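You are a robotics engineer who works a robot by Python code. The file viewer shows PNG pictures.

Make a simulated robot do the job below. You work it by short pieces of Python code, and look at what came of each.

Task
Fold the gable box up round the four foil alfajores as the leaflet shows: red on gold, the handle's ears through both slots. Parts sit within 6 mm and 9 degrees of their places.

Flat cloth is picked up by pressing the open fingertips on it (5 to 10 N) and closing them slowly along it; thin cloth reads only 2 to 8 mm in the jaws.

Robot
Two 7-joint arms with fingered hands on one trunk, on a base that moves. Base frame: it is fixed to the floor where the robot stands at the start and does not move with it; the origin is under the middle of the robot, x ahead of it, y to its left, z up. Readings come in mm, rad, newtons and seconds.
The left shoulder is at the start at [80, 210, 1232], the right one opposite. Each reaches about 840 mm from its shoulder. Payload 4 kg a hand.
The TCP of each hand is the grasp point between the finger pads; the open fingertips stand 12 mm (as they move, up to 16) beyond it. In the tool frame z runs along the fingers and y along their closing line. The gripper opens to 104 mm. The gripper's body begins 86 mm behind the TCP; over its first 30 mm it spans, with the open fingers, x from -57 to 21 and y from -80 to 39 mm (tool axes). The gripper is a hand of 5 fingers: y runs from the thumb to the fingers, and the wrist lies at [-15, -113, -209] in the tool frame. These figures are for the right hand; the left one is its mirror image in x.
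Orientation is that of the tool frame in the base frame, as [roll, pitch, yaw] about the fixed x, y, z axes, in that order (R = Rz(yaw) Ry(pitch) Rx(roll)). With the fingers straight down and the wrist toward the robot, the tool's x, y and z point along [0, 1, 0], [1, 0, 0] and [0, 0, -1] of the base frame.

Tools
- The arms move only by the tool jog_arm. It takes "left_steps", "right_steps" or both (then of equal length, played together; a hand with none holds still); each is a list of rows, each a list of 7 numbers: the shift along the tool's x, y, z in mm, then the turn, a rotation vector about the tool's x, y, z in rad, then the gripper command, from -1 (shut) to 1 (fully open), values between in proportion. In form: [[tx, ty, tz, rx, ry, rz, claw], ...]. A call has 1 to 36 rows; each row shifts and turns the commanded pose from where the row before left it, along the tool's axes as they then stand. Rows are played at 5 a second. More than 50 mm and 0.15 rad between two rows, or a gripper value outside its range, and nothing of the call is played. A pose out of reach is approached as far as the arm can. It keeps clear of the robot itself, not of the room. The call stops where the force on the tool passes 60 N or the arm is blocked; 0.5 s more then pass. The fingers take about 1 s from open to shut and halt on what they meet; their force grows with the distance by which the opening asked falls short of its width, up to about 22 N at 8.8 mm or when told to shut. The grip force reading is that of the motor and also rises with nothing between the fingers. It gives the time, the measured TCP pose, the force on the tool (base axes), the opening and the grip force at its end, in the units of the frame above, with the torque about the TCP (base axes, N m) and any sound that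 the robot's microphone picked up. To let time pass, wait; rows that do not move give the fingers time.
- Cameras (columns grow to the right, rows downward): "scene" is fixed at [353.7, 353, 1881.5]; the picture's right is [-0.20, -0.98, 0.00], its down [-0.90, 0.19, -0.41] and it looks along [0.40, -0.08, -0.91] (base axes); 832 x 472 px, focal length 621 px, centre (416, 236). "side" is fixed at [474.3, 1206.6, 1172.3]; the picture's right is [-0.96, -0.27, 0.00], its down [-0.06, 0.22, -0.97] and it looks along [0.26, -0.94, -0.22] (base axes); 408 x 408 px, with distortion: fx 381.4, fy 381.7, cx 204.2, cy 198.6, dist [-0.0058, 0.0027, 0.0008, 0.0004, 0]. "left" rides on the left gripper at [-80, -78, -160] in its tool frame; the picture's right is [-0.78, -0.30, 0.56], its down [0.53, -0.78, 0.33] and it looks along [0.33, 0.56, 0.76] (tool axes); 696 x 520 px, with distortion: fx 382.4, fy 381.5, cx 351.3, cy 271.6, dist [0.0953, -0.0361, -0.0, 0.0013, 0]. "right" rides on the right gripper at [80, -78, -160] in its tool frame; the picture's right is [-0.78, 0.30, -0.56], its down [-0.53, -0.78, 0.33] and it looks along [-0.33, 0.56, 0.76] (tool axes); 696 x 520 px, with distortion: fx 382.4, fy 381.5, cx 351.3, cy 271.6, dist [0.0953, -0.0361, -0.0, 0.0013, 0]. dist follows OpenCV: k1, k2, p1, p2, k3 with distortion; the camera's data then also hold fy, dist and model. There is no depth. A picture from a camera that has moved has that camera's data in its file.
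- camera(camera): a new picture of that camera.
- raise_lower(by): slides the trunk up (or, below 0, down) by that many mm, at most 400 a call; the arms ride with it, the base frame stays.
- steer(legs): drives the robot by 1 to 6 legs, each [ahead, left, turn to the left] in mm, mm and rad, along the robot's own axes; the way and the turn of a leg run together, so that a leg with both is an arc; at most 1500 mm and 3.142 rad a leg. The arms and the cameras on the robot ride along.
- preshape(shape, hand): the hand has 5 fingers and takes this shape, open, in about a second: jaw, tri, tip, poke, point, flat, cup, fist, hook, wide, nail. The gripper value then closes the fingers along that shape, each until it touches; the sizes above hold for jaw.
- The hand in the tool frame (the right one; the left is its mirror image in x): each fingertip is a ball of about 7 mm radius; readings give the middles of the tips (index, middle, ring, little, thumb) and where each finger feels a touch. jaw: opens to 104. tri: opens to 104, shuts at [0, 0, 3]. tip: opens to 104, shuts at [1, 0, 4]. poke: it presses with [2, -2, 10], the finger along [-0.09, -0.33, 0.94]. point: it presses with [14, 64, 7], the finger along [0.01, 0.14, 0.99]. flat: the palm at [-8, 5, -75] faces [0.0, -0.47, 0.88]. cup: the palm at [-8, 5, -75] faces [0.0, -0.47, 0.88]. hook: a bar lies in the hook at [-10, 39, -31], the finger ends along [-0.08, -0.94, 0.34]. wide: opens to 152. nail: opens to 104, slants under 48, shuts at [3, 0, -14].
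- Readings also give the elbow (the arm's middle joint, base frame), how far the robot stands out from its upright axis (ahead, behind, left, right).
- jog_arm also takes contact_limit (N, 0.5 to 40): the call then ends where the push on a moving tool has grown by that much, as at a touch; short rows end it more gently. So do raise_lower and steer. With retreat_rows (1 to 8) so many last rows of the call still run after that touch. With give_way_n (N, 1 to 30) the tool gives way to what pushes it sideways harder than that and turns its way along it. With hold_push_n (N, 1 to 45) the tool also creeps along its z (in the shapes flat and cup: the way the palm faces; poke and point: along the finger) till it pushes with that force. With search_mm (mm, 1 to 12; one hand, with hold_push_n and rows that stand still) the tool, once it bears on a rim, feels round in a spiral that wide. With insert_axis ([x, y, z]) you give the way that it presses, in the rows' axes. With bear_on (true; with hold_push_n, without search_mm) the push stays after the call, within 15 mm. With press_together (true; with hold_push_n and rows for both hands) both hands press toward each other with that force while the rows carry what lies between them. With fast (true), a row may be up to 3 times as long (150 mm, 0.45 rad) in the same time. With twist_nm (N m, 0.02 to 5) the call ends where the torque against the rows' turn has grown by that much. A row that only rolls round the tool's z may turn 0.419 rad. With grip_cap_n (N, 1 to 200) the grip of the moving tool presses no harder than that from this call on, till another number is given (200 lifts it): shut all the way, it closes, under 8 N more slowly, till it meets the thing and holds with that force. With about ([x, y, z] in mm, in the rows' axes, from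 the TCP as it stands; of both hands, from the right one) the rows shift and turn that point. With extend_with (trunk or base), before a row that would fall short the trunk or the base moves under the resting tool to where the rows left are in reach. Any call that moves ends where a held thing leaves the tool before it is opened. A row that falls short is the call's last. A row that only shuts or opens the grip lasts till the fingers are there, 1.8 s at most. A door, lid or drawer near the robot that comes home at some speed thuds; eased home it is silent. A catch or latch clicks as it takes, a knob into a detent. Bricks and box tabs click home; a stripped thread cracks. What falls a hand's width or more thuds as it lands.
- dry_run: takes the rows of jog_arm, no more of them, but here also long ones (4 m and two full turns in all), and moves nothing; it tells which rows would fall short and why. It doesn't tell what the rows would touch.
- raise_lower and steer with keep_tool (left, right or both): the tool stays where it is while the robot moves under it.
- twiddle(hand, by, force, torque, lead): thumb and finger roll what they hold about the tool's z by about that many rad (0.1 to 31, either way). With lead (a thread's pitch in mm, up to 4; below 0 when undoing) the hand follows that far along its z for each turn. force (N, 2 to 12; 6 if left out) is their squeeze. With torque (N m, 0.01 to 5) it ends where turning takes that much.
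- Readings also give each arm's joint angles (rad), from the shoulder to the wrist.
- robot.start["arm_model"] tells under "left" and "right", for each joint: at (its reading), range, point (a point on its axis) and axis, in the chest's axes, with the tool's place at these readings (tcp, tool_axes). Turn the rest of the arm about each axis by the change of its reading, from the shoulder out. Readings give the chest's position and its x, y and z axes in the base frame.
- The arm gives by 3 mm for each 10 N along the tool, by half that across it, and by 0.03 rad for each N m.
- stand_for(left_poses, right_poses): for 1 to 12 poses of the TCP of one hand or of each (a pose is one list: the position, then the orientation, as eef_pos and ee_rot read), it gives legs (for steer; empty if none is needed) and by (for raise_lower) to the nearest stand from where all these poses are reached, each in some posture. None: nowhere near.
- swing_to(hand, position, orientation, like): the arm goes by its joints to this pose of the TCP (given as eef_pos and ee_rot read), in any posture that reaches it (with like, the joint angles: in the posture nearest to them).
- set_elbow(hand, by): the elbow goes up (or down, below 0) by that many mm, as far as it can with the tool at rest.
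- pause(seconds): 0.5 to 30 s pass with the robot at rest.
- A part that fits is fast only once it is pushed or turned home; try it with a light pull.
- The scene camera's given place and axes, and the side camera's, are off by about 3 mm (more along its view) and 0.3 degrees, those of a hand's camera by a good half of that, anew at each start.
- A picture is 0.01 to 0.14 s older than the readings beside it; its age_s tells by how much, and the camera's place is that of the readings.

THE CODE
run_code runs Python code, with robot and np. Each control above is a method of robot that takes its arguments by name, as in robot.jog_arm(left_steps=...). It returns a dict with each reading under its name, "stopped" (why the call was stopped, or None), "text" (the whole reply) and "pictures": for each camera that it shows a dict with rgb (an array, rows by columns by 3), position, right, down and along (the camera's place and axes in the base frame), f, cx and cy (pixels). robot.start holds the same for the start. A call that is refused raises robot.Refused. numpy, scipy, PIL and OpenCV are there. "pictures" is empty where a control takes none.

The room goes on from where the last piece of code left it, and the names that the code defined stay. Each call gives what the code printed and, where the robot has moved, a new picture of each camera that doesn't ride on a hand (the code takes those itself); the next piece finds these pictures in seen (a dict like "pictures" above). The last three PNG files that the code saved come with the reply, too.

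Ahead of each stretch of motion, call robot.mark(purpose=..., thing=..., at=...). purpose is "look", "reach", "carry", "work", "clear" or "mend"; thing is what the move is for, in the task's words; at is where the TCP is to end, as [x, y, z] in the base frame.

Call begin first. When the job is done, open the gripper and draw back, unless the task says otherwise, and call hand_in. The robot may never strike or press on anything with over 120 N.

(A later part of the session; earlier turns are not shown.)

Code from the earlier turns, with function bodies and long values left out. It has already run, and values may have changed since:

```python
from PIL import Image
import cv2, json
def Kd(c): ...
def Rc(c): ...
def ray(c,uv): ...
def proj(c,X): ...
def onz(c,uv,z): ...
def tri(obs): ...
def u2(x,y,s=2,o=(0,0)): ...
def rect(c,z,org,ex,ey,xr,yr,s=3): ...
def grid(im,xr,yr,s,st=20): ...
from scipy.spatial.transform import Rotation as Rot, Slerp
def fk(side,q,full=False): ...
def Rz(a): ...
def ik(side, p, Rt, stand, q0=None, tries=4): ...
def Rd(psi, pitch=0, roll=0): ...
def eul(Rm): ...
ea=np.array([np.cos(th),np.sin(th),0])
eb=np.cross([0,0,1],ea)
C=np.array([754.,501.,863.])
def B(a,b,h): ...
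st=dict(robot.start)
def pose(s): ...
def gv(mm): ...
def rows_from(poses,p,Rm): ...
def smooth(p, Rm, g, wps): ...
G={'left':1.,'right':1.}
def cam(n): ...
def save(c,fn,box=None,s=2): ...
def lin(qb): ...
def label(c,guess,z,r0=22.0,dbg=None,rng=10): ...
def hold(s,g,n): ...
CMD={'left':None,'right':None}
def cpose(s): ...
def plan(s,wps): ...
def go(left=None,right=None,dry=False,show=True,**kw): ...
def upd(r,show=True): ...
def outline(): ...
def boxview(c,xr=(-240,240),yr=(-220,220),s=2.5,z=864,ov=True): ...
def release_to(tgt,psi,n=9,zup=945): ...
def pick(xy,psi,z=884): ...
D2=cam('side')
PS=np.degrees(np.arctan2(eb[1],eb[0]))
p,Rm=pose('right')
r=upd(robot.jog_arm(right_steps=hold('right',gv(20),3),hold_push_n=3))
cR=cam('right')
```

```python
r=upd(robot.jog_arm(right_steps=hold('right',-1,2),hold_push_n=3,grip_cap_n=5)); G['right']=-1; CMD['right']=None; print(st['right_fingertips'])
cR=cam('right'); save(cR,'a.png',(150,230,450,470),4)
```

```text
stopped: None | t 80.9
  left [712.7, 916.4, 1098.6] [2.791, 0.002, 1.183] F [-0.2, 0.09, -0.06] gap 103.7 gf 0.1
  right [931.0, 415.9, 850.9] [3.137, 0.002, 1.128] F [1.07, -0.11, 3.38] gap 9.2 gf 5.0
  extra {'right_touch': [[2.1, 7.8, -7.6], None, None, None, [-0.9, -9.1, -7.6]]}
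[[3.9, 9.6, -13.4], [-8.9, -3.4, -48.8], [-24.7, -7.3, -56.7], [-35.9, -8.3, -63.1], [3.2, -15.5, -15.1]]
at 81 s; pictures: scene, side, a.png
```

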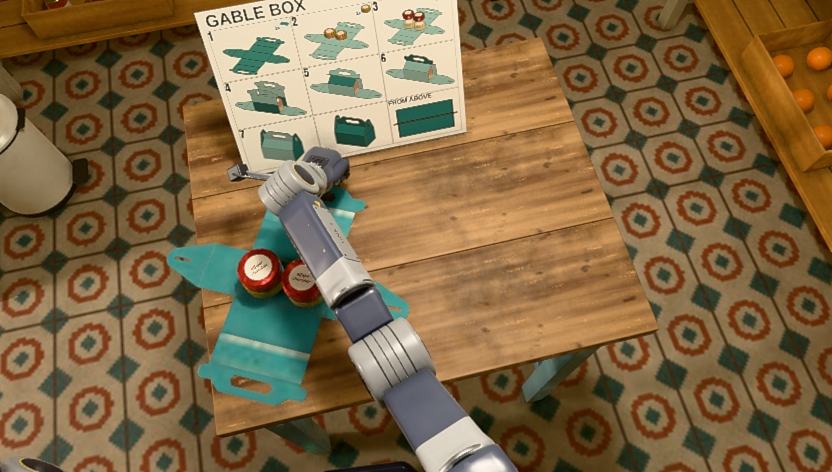

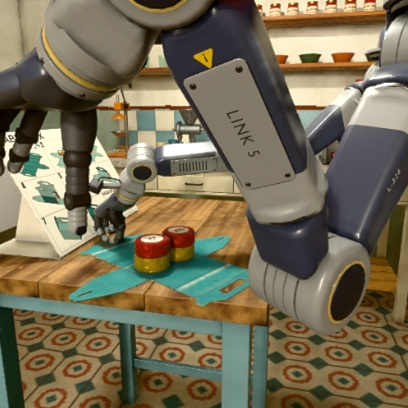

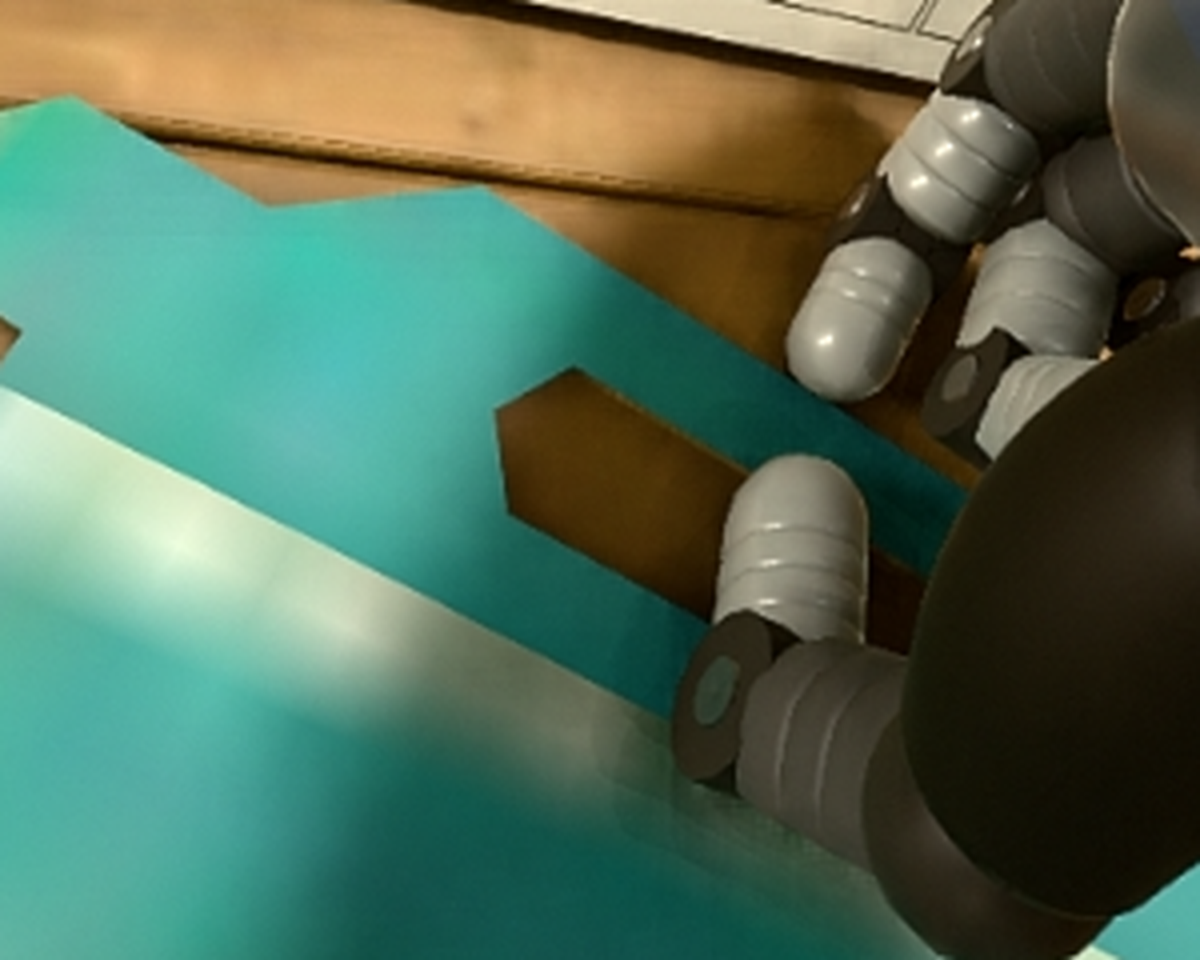

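```python
def toB(p): d=np.array(p)-C; return np.array([d@ea,d@eb,d[2]])
robot.mark(purpose='work',thing='far side wall, fold up',at=B(0,190,20).tolist())
p0,Rm0=pose('right'); b0=toB(p0); print(b0)
go(right=[(B(b0[0],b0[1],b0[2]+5),Rd(PS,0),-1,2),(B(b0[0],b0[1]-3,b0[2]+27),Rd(PS,5),-1,4)]); print(st['right_fingertips'])
cR=cam('right'); save(cR,'a.png',(50,200,450,520),3); save(cam('side'),'b.png',(60,190,280,320),6)
```

```text
[  0.95 196.39 -12.1 ]
stopped: None | t 82.6
  left [712.7, 916.3, 1098.7] [2.791, 0.002, 1.183] F [-0.3, -0.6, -0.3] gap 103.7 gf 0.0
  right [928.1, 415.9, 879.0] [3.056, -0.005, 1.127] F [1.6, 0.5, -0.8] gap 6.8 gf 5.4
  extra {'right_touch': [[-1.0, 3.8, -7.9], None, None, None, [-0.7, -9.0, -5.3]]}
[[3.9, 9.6, -13.4], [-8.3, -3.1, -56.3], [-24.6, -6.1, -64.5], [-36.7, -6.0, -68.9], [3.4, -14.5, -14.2]]
at 83 s; pictures: scene, side, a.png, b.png
```

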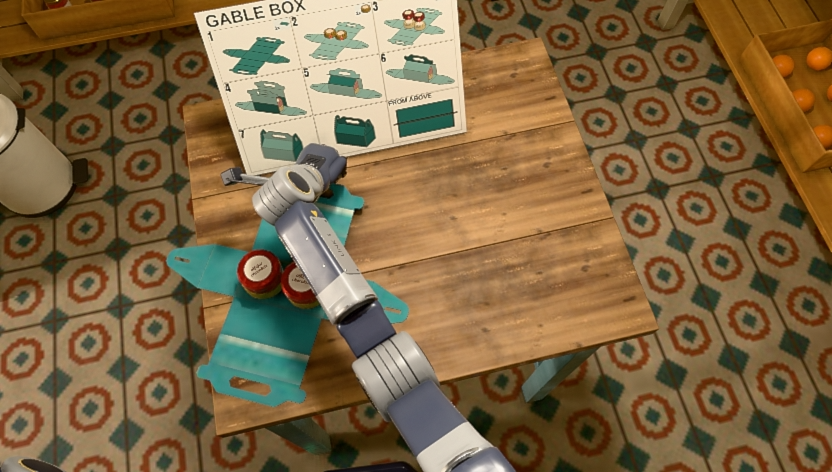

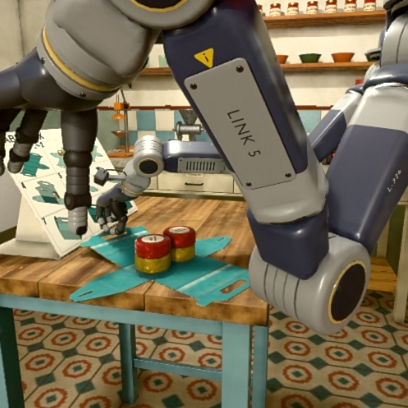

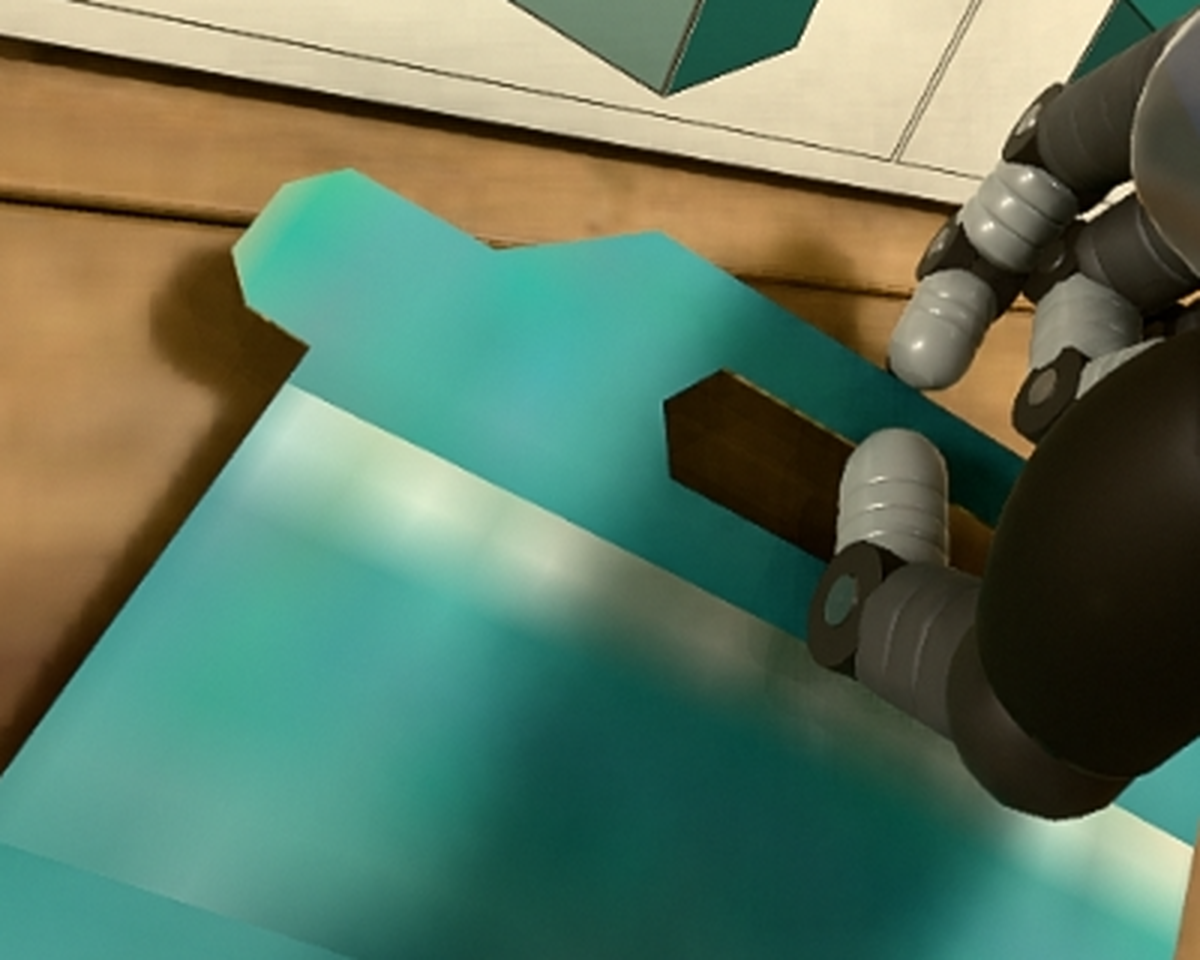

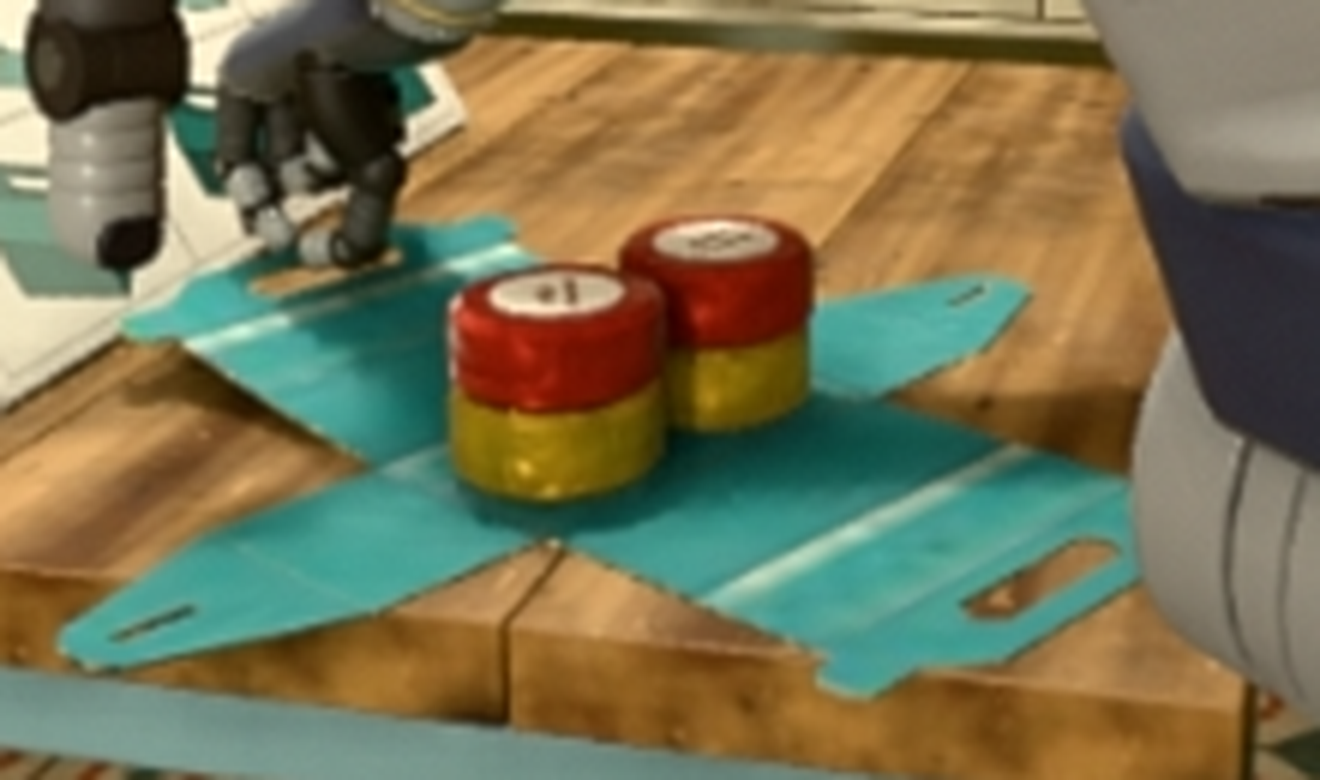

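```python
def chain(t1,t2,t3,l3=35.5):
    t=np.radians([t1,t2,t3]); Ls=np.array([66,51,l3])
    return 42+Ls@np.cos(t), Ls@np.sin(t)
def model(far=(0,0,0),near=(0,0,0),gr=(0,0),gl=(0,0)):
    segs=[[B(-80,-42,1),B(80,-42,1),B(80,42,1),B(-80,42,1),B(-80,-42,1)]]
    for sb,T in((1,far),(-1,near)):
        t=np.radians(T)
        def P_(a,s):
            l=np.clip([s,s-66,s-117],0,[66,51,99]); return B(a,sb*(42+l@np.cos(t)),1+l@np.sin(t))
        q=[(0,159),(48,159),(65,144),(87,144),(92.5,139),(92.5,127),(87,122),(78.5,122),(78.5,117),(78.5,66),(78.5,0)]
        for sa in(1,-1):
            for L_ in(q,[(0,146),(30,146),(36,137),(30,128),(0,128)],[(0,66),(78.5,66)],[(0,117),(78.5,117)]): segs.append([P_(sa*a,s) for a,s in L_])
    for sa,T in((1,gr),(-1,gl)):
        t=np.radians(T)
        def P_(b,s):
            l=np.clip([s,s-66],0,[66,99]); return B(sa*(80+l@np.cos(t)),b,1+l@np.sin(t))
        for sb in(1,-1):
            for L_ in([(42,0),(42,66),(17,129),(12,135),(4,138),(0,138)],[(0,66),(42,66)],[(0,96.5),(3,96.5),(3,125),(0,125)]): segs.append([P_(sb*b,s) for b,s in L_])
    return segs
def over(c,segs,box=None,s=3,col=(255,0,255)):
    if box is None: box=(0,0,c['rgb'].shape[1],c['rgb'].shape[0])
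    im=c['rgb'][box[1]:box[3],box[0]:box[2]]; im=np.array(Image.fromarray(im).resize((int(im.shape[1]*s),int(im.shape[0]*s)),Image.LANCZOS))
    for sg in segs:
        X=np.array(sg); X=np.concatenate([np.linspace(X[i],X[i+1],6) for i in range(len(X)-1)])
        Y=(X-c['position'])@Rc(c).T; ok=(Y[:,2]>10)&(np.hypot(Y[:,0],Y[:,1])<1.3*Y[:,2])
        uv=(proj(c,X)-np.array(box[:2])+.5)*s-.5
        for i in range(len(X)-1):
            if ok[i] and ok[i+1]: cv2.line(im,tuple(np.round(uv[i]*16).astype(int).tolist()),tuple(np.round(uv[i+1]*16).astype(int).tolist()),col,1,cv2.LINE_AA,4)
    return im
def show(segs,hand='right',sb=(150,150,430,420),db=(50,160,280,320)):
    Image.fromarray(over(cam('scene'),segs,sb,4)).save('a.png'); Image.fromarray(over(cam('side'),segs,db,5)).save('b.png')
    if hand: Image.fromarray(over(cam(hand),segs,None,1.8)).save('c.png')
r=upd(robot.pause(seconds=1.5)); print(r['right_force'],r['right_torque'])
show(model(far=(10,10,10)))
stand=(*st['robot x, y, heading'],st['chest position'][2])
gp=np.array([0,-2.6,-7.])
def farpose(t1,t2,t3,pitch,a=1.0,db=0):
    b,z=chain(t1,t2,t3); Rm=Rd(PS,pitch); return B(a,b+db,z-5.)-Rm@gp,Rm
print(toB(farpose(0,0,0,0)[0]),toB(farpose(10,10,10,5)[0]),toB(pose('right')[0]))
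q=st['right_joint angles']
for T in [(20,20,20,17),(40,40,40,35),(60,60,60,50),(75,80,75,60),(92,100,85,68),(92,120,85,70),(92,144,90,75)]:
    p,Rm=farpose(*T); e,q=ik('right',p,Rm,stand,q,1); pts=fk('right',q,True)[2]; w=lambda v:Rz(stand[2])@v+np.array([stand[0],stand[1],stand[3]])
    print(T,round(e),q,'elbow',np.round(w(pts[3])),'wrist',np.round(w(pts[5])))
```

```text
stopped: None | t 84.1
  left [712.6, 916.3, 1098.6] [2.791, 0.002, 1.183] F [0.01, -0.13, 0.0] gap 103.7 gf 0.0
  right [928.2, 416.1, 879.4] [3.058, -0.005, 1.128] F [-0.27, -0.3, -0.52] gap 6.8 gf 5.1
  extra {'right_touch': [[-1.0, 2.5, -8.2], None, None, None, [-0.7, -9.0, -5.6]]}
[-0.2, -0.1, -0.8] [0.0, -0.02, 0.0]
[  1.  197.1 -12. ] [  1.   195.38  14.73] [  1.97 193.78  16.4 ]
(20, 20, 20, 17) 0 [-0.47  0.85 -0.12  0.82 -0.7  -1.12  1.07] elbow [ 496.  338. 1022.] wrist [ 759.  475. 1071.]
(40, 40, 40, 35) 0 [-0.5   0.7  -0.25  1.04 -0.99 -1.16  1.25] elbow [463. 328. 993.] wrist [ 698.  505. 1058.]
(60, 60, 60, 50) 0 [-0.52  0.59 -0.38  1.15 -1.26 -1.24  1.41] elbow [438. 319. 975.] wrist [ 643.  530. 1035.]
(75, 80, 75, 60) 0 [-0.56  0.52 -0.46  1.18 -1.45 -1.34  1.51] elbow [422. 314. 966.] wrist [ 602.  550. 1011.]
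(92, 100, 85, 68) 0 [-0.6   0.47 -0.53  1.17 -1.6  -1.45  1.59] elbow [408. 312. 959.] wrist [565. 568. 982.]
(92, 120, 85, 70) 0 [-0.63  0.46 -0.55  1.14 -1.64 -1.5   1.62] elbow [404. 312. 958.] wrist [551. 574. 968.]
(92, 144, 90, 75) 0 [-0.66  0.45 -0.59  1.05 -1.71 -1.58  1.72] elbow [401. 314. 957.] wrist [537. 581. 935.]
at 84 s; pictures: scene, side, a.png, b.png, c.png
```

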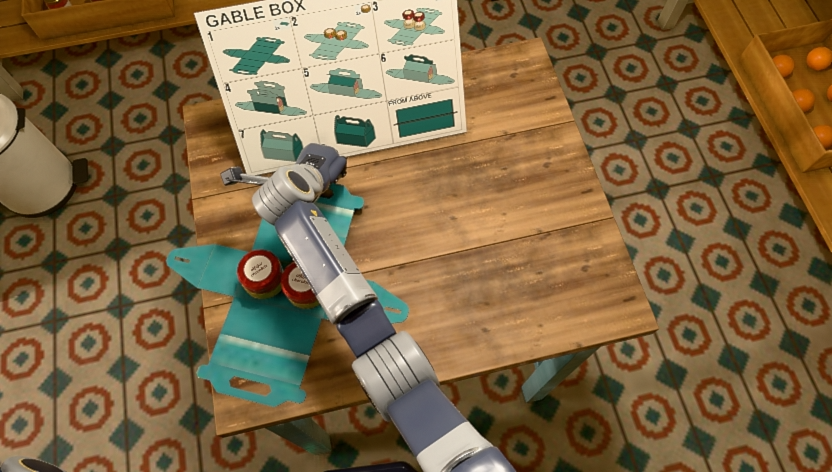

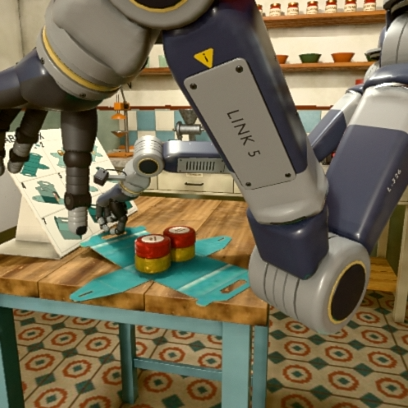

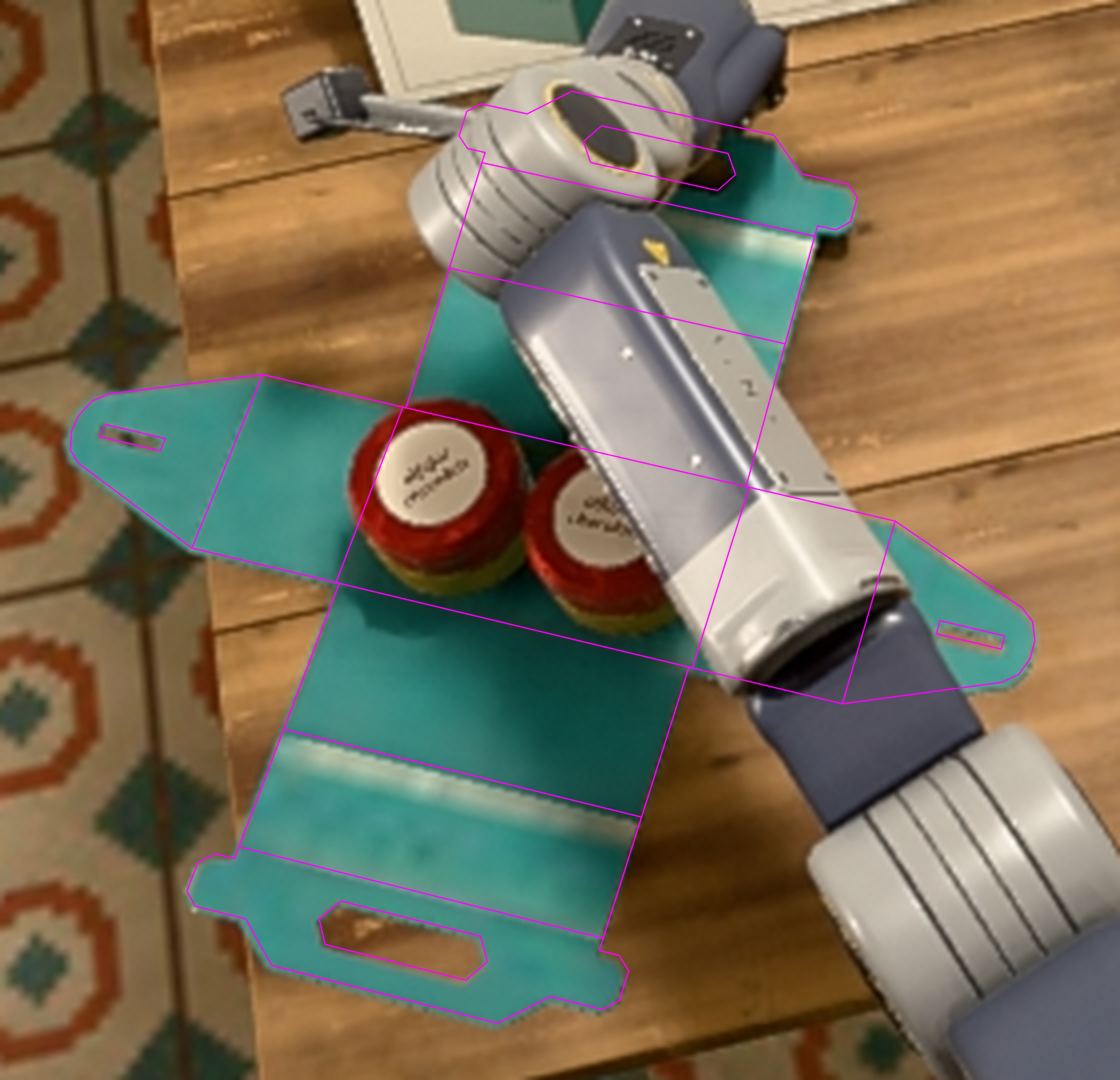

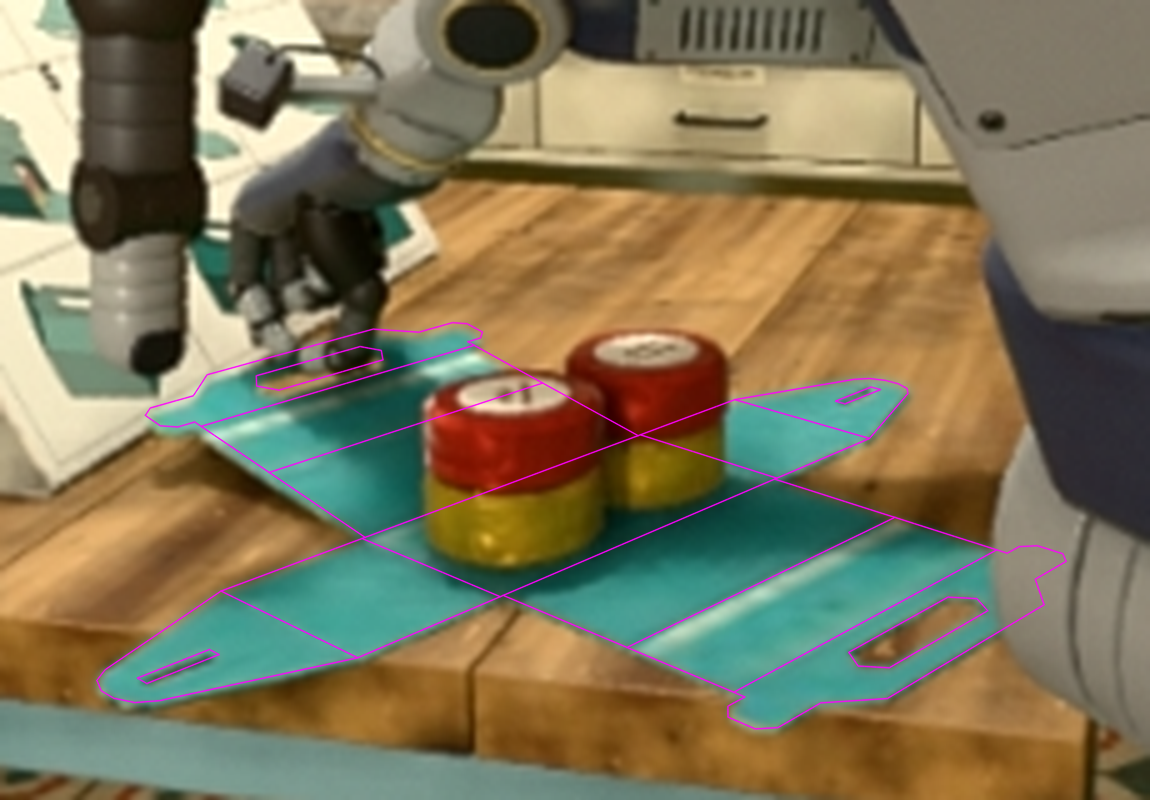

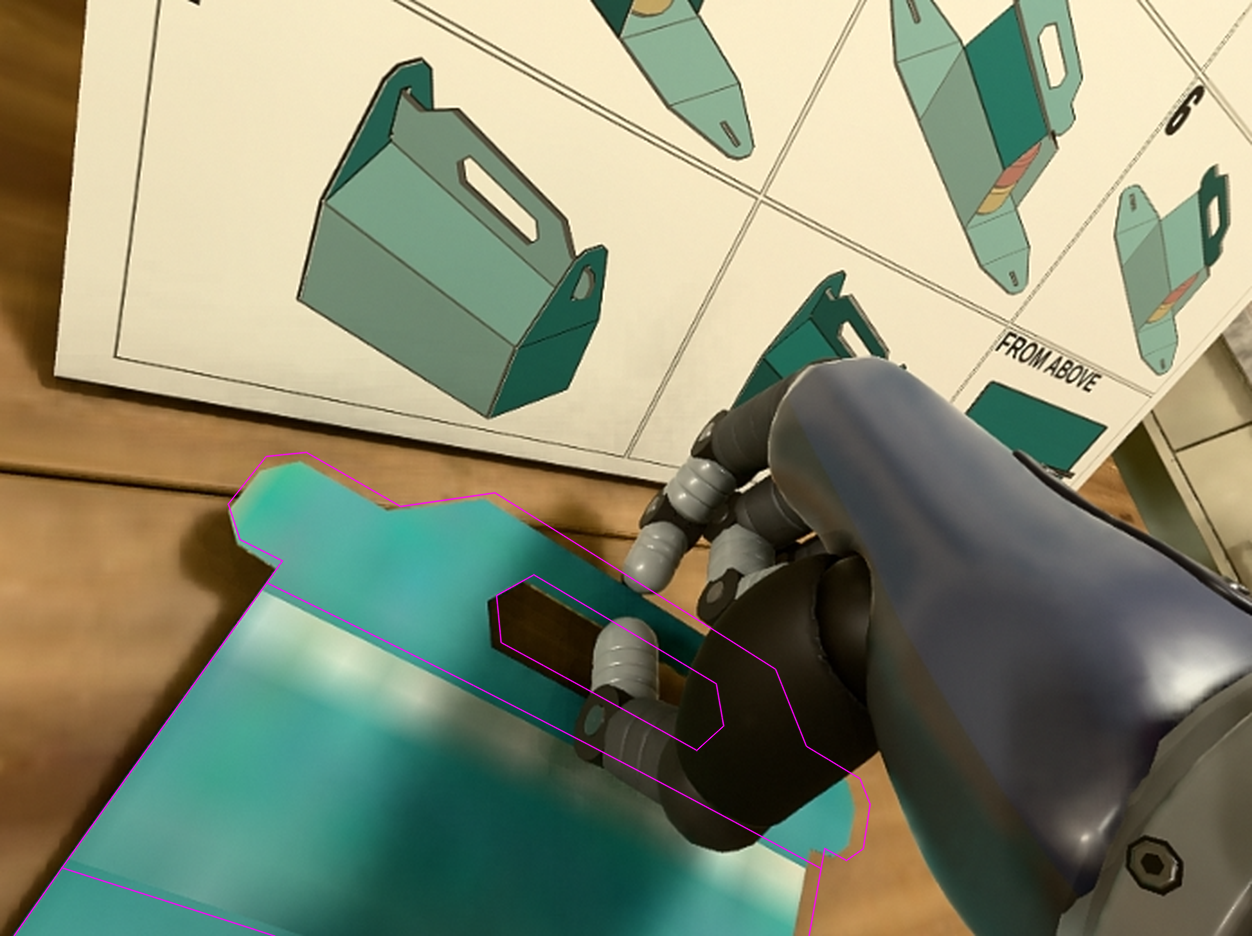

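```python
def fw(T,n,db=-2): p,Rm=farpose(*T,db=db); return (p,Rm,-1,n)
robot.mark(purpose='work',thing='far side wall, fold up',at=farpose(50,50,50,45)[0].tolist())
go(right=[fw((20,20,20,16),3),fw((30,30,30,26),3),fw((40,40,40,36),3),fw((50,50,50,45),3)])
r=upd(robot.pause(seconds=1)); print(r['right_force'],r['right_torque'])
show(model(far=(50,50,50)))
```

```text
stopped: None | t 87.1
  left [712.8, 916.3, 1098.5] [2.791, 0.002, 1.183] F [0.3, -1.3, -0.9] gap 103.7 gf 0.1
  right [884.6, 437.2, 972.7] [2.356, 0.003, 1.128] F [0.3, 0.5, -1.2] gap 5.9 gf 4.9
  extra {'right_touch': [[-0.8, 4.6, -6.9], None, None, None, [-1.1, -9.3, -7.2]]}
stopped: None | t 88.1
  left [712.7, 916.3, 1098.6] [2.791, 0.002, 1.183] F [-0.05, -0.17, 0.15] gap 103.7 gf 0.0
  right [884.6, 437.1, 972.8] [2.359, 0.003, 1.128] F [0.04, 0.15, -0.93] gap 5.9 gf 4.8
  extra {'right_touch': [[-1.3, 4.1, -6.9], None, None, None, [-1.2, -8.9, -7.0]]}
[0.0, 0.7, -1.8] [0.04, 0.0, -0.02]
at 88 s; pictures: scene, side, a.png, b.png, c.png
```

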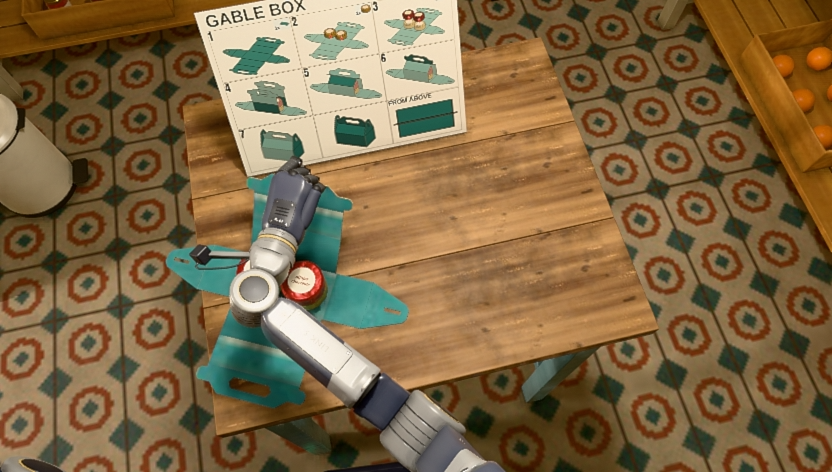

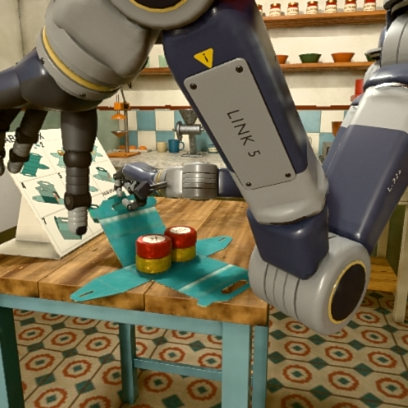

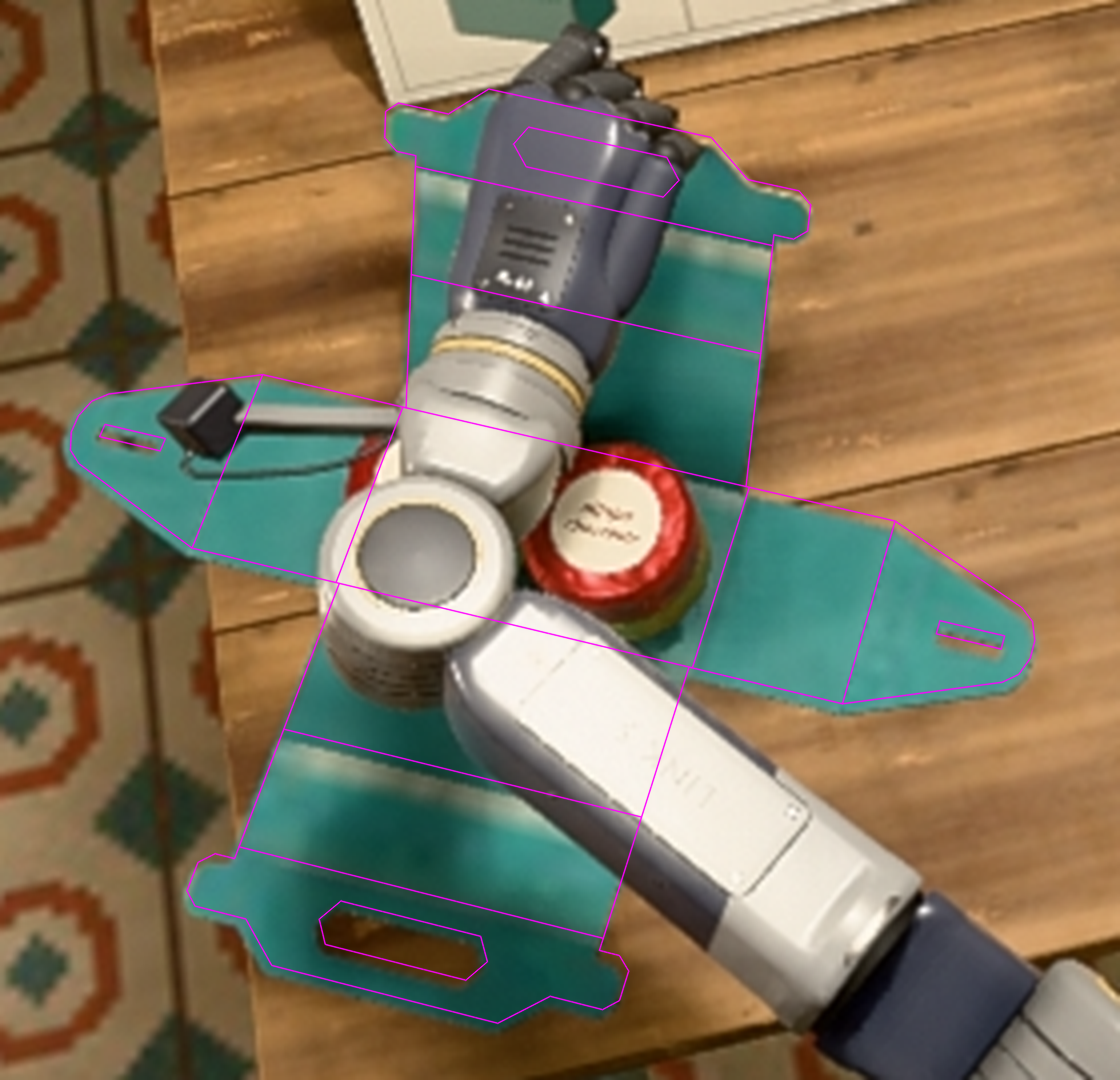

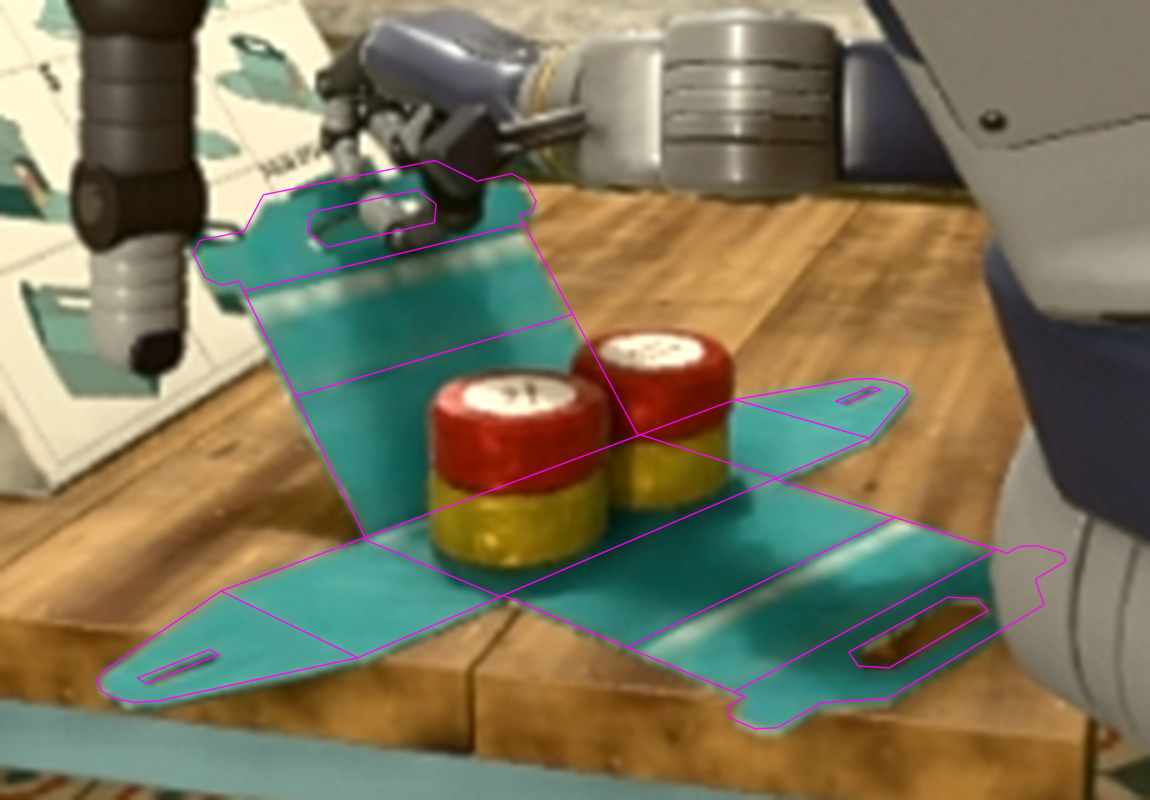

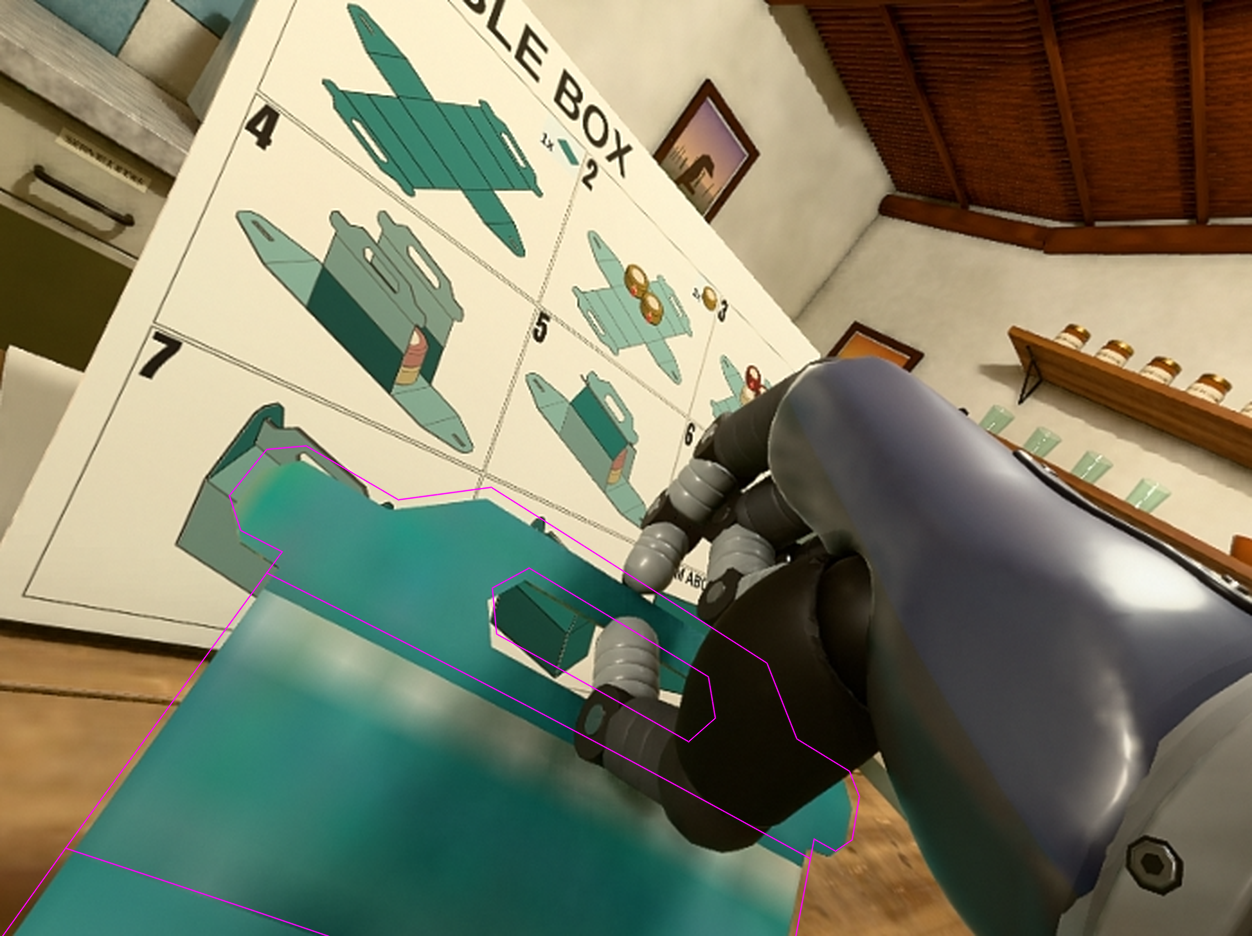

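```python
def fw(T,n,db=-2,dr=0):
    p,Rm=farpose(*T,db=db); t=np.radians(T[0]); return (p+dr*(np.cos(t)*eb+np.sin(t)*np.array([0,0,1])),Rm,-1,n)
robot.mark(purpose='work',thing='far side wall, fold up',at=farpose(85,85,80,72)[0].tolist())
go(right=[fw((60,60,60,54),3,-4,-.5),fw((70,70,70,62),3,-4,-1),fw((80,80,78,69),3,-4,-1)])
r=upd(robot.pause(seconds=1)); print(r['right_force'],r['right_torque'],r['right_elbow'])
show(model(far=(80,80,78)))
```

```text
stopped: stopped in row 5 (right hand): the held thing left the tool; the commanded pose is now the measured one | t 89.5
  left [712.9, 917.5, 1098.2] [2.791, 0.002, 1.183] F [0.6, -0.3, 0.0] gap 103.7 gf 0.1
  right [861.0, 449.3, 989.1] [2.189, -0.001, 1.131] F [0.9, -1.1, 0.4] gap 0.6 gf 5.2
  extra {'stopped in row 5 (right hand)': 'the held thing left the tool; the commanded pose is now the measured one'}
stopped: None | t 90.5
  left [712.6, 917.3, 1098.6] [2.791, 0.002, 1.183] F [0.17, 0.05, -0.13] gap 103.7 gf 0.1
  right [861.7, 448.4, 990.2] [2.191, -0.003, 1.129] F [-0.15, 0.16, 0.18] gap 0.0 gf 4.9
[-0.1, 0.0, 0.0] [0.01, 0.02, -0.01] [437.9, 317.6, 966.7]
at 90 s; pictures: scene, side, a.png, b.png, c.png
```

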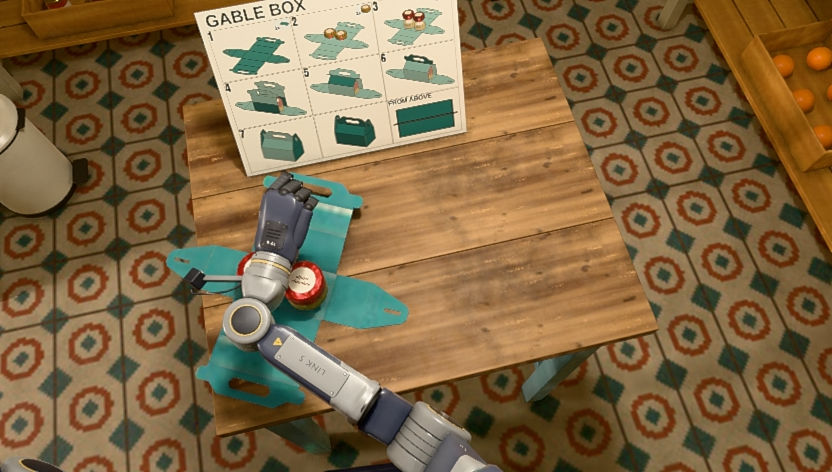

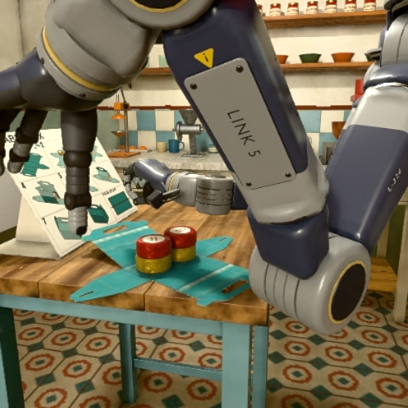

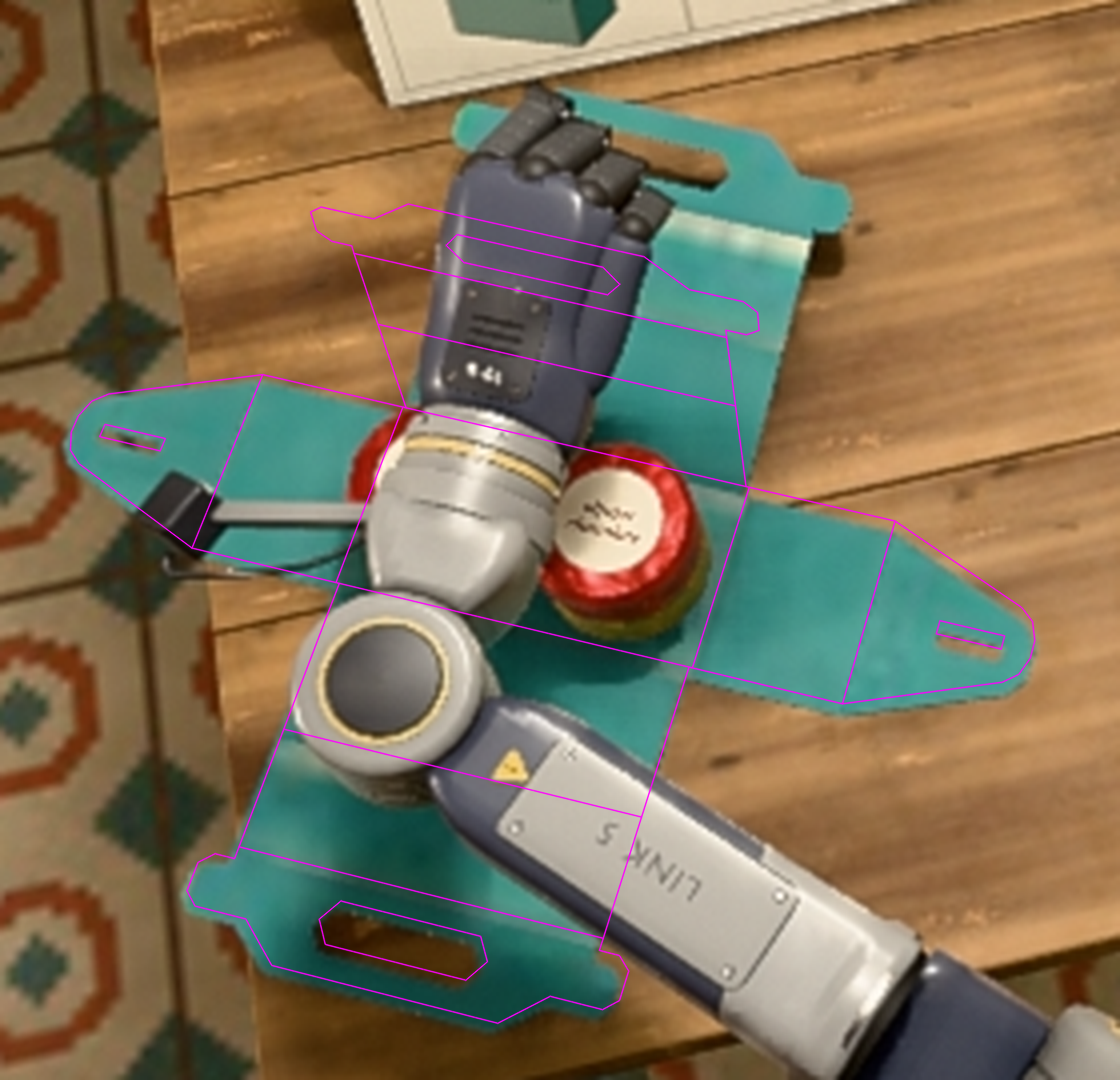

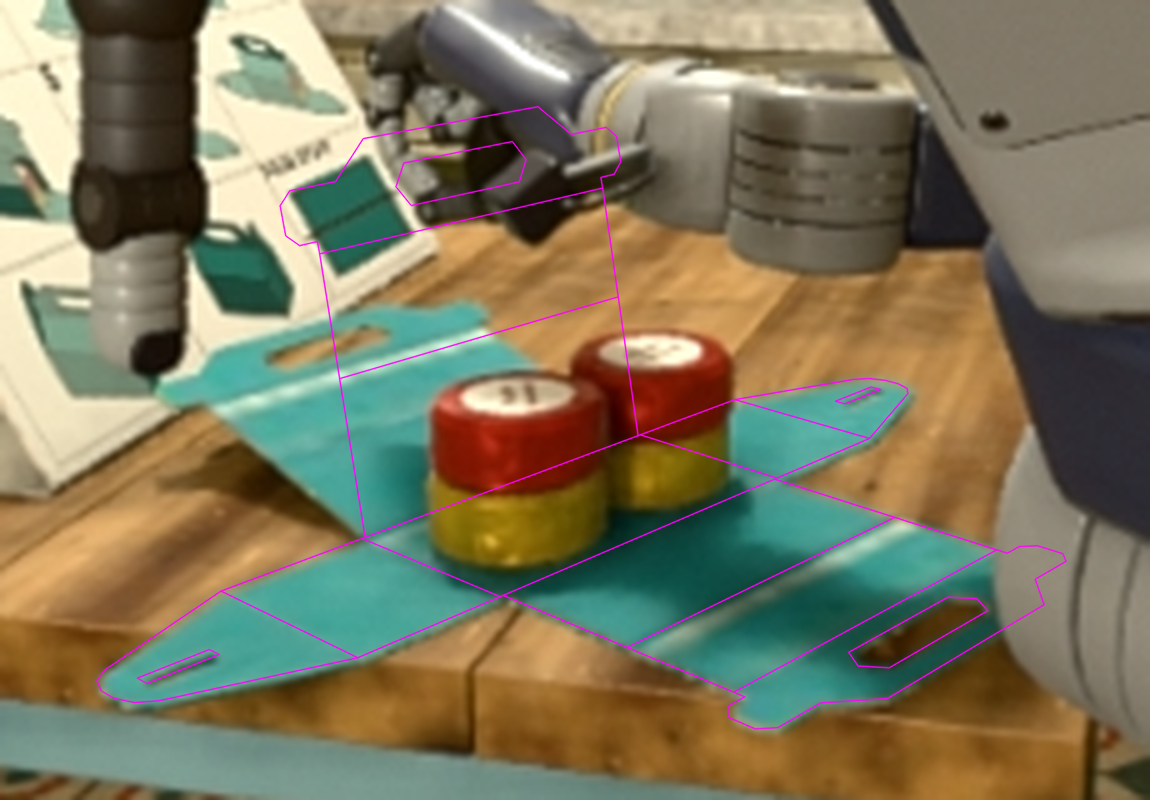

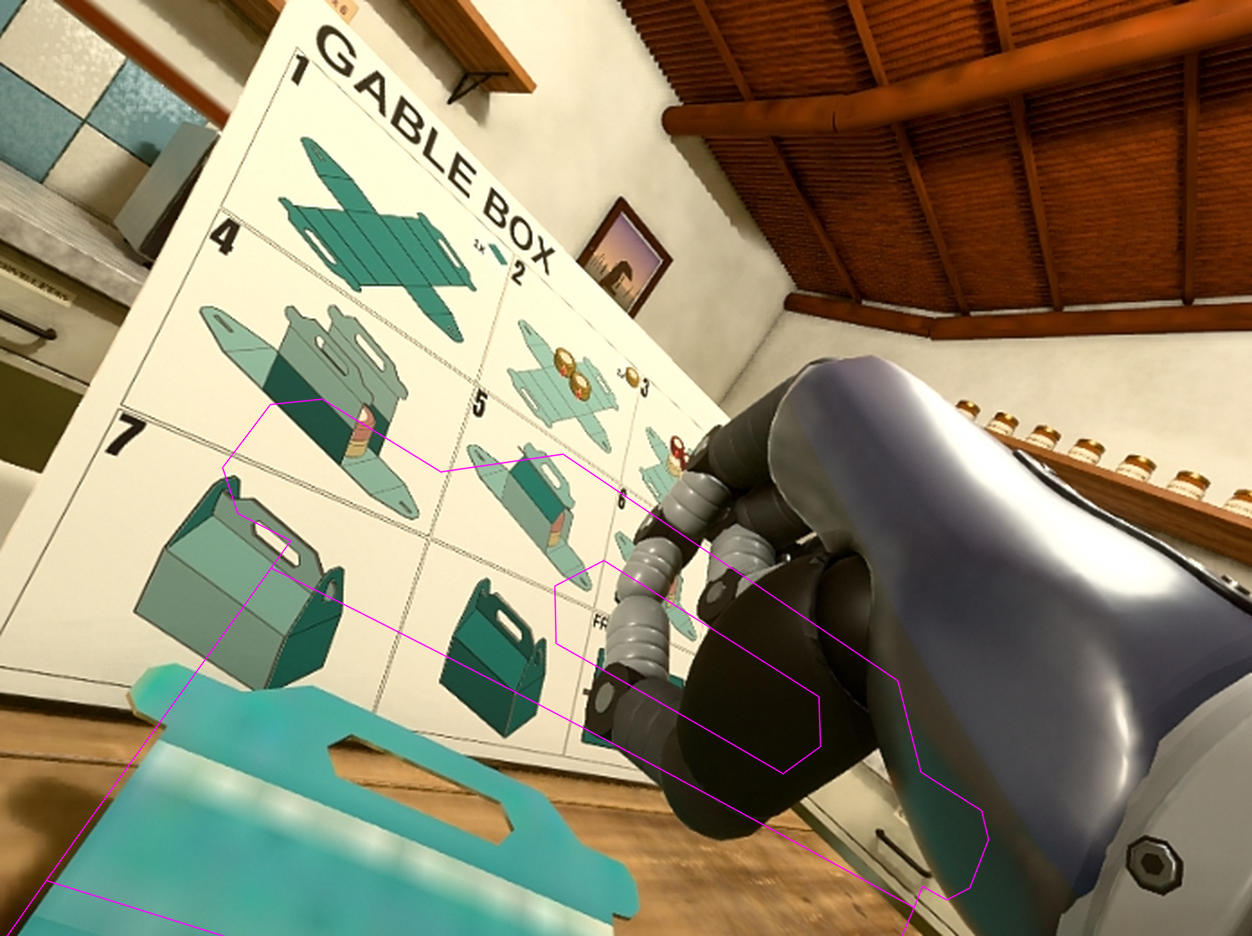

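```python
Rl2=Rot.from_euler('xyz',[2.789,0.002,1.309]).as_matrix(); pl2=np.array([690.0,770.2,1097.6])
o=pl2+Rl2[:,0]*10; xr=(-160,100); yr=(-30,240)
Image.fromarray(grid(rect(D2,o[2],o,Rl2[:,1],-Rl2[:,2],xr,yr,4),xr,yr,4)).save('a.png')
def edgefit(cams,par0,free,build,iters=2,dbg=False):
    pass
S3=cam('scene'); D3=cam('side'); cR=cam('right')
C=C-4*eb
segs=model(far=(16,16,16))
Image.fromarray(np.hstack([over(S3,segs,(150,150,430,420),3),over(D3,segs,(60,185,260,320),6)])).save('b.png')
Image.fromarray(over(cR,segs,(0,330,450,520),3)).save('c.png')
```

```text
at 90 s; pictures: a.png, c.png
```

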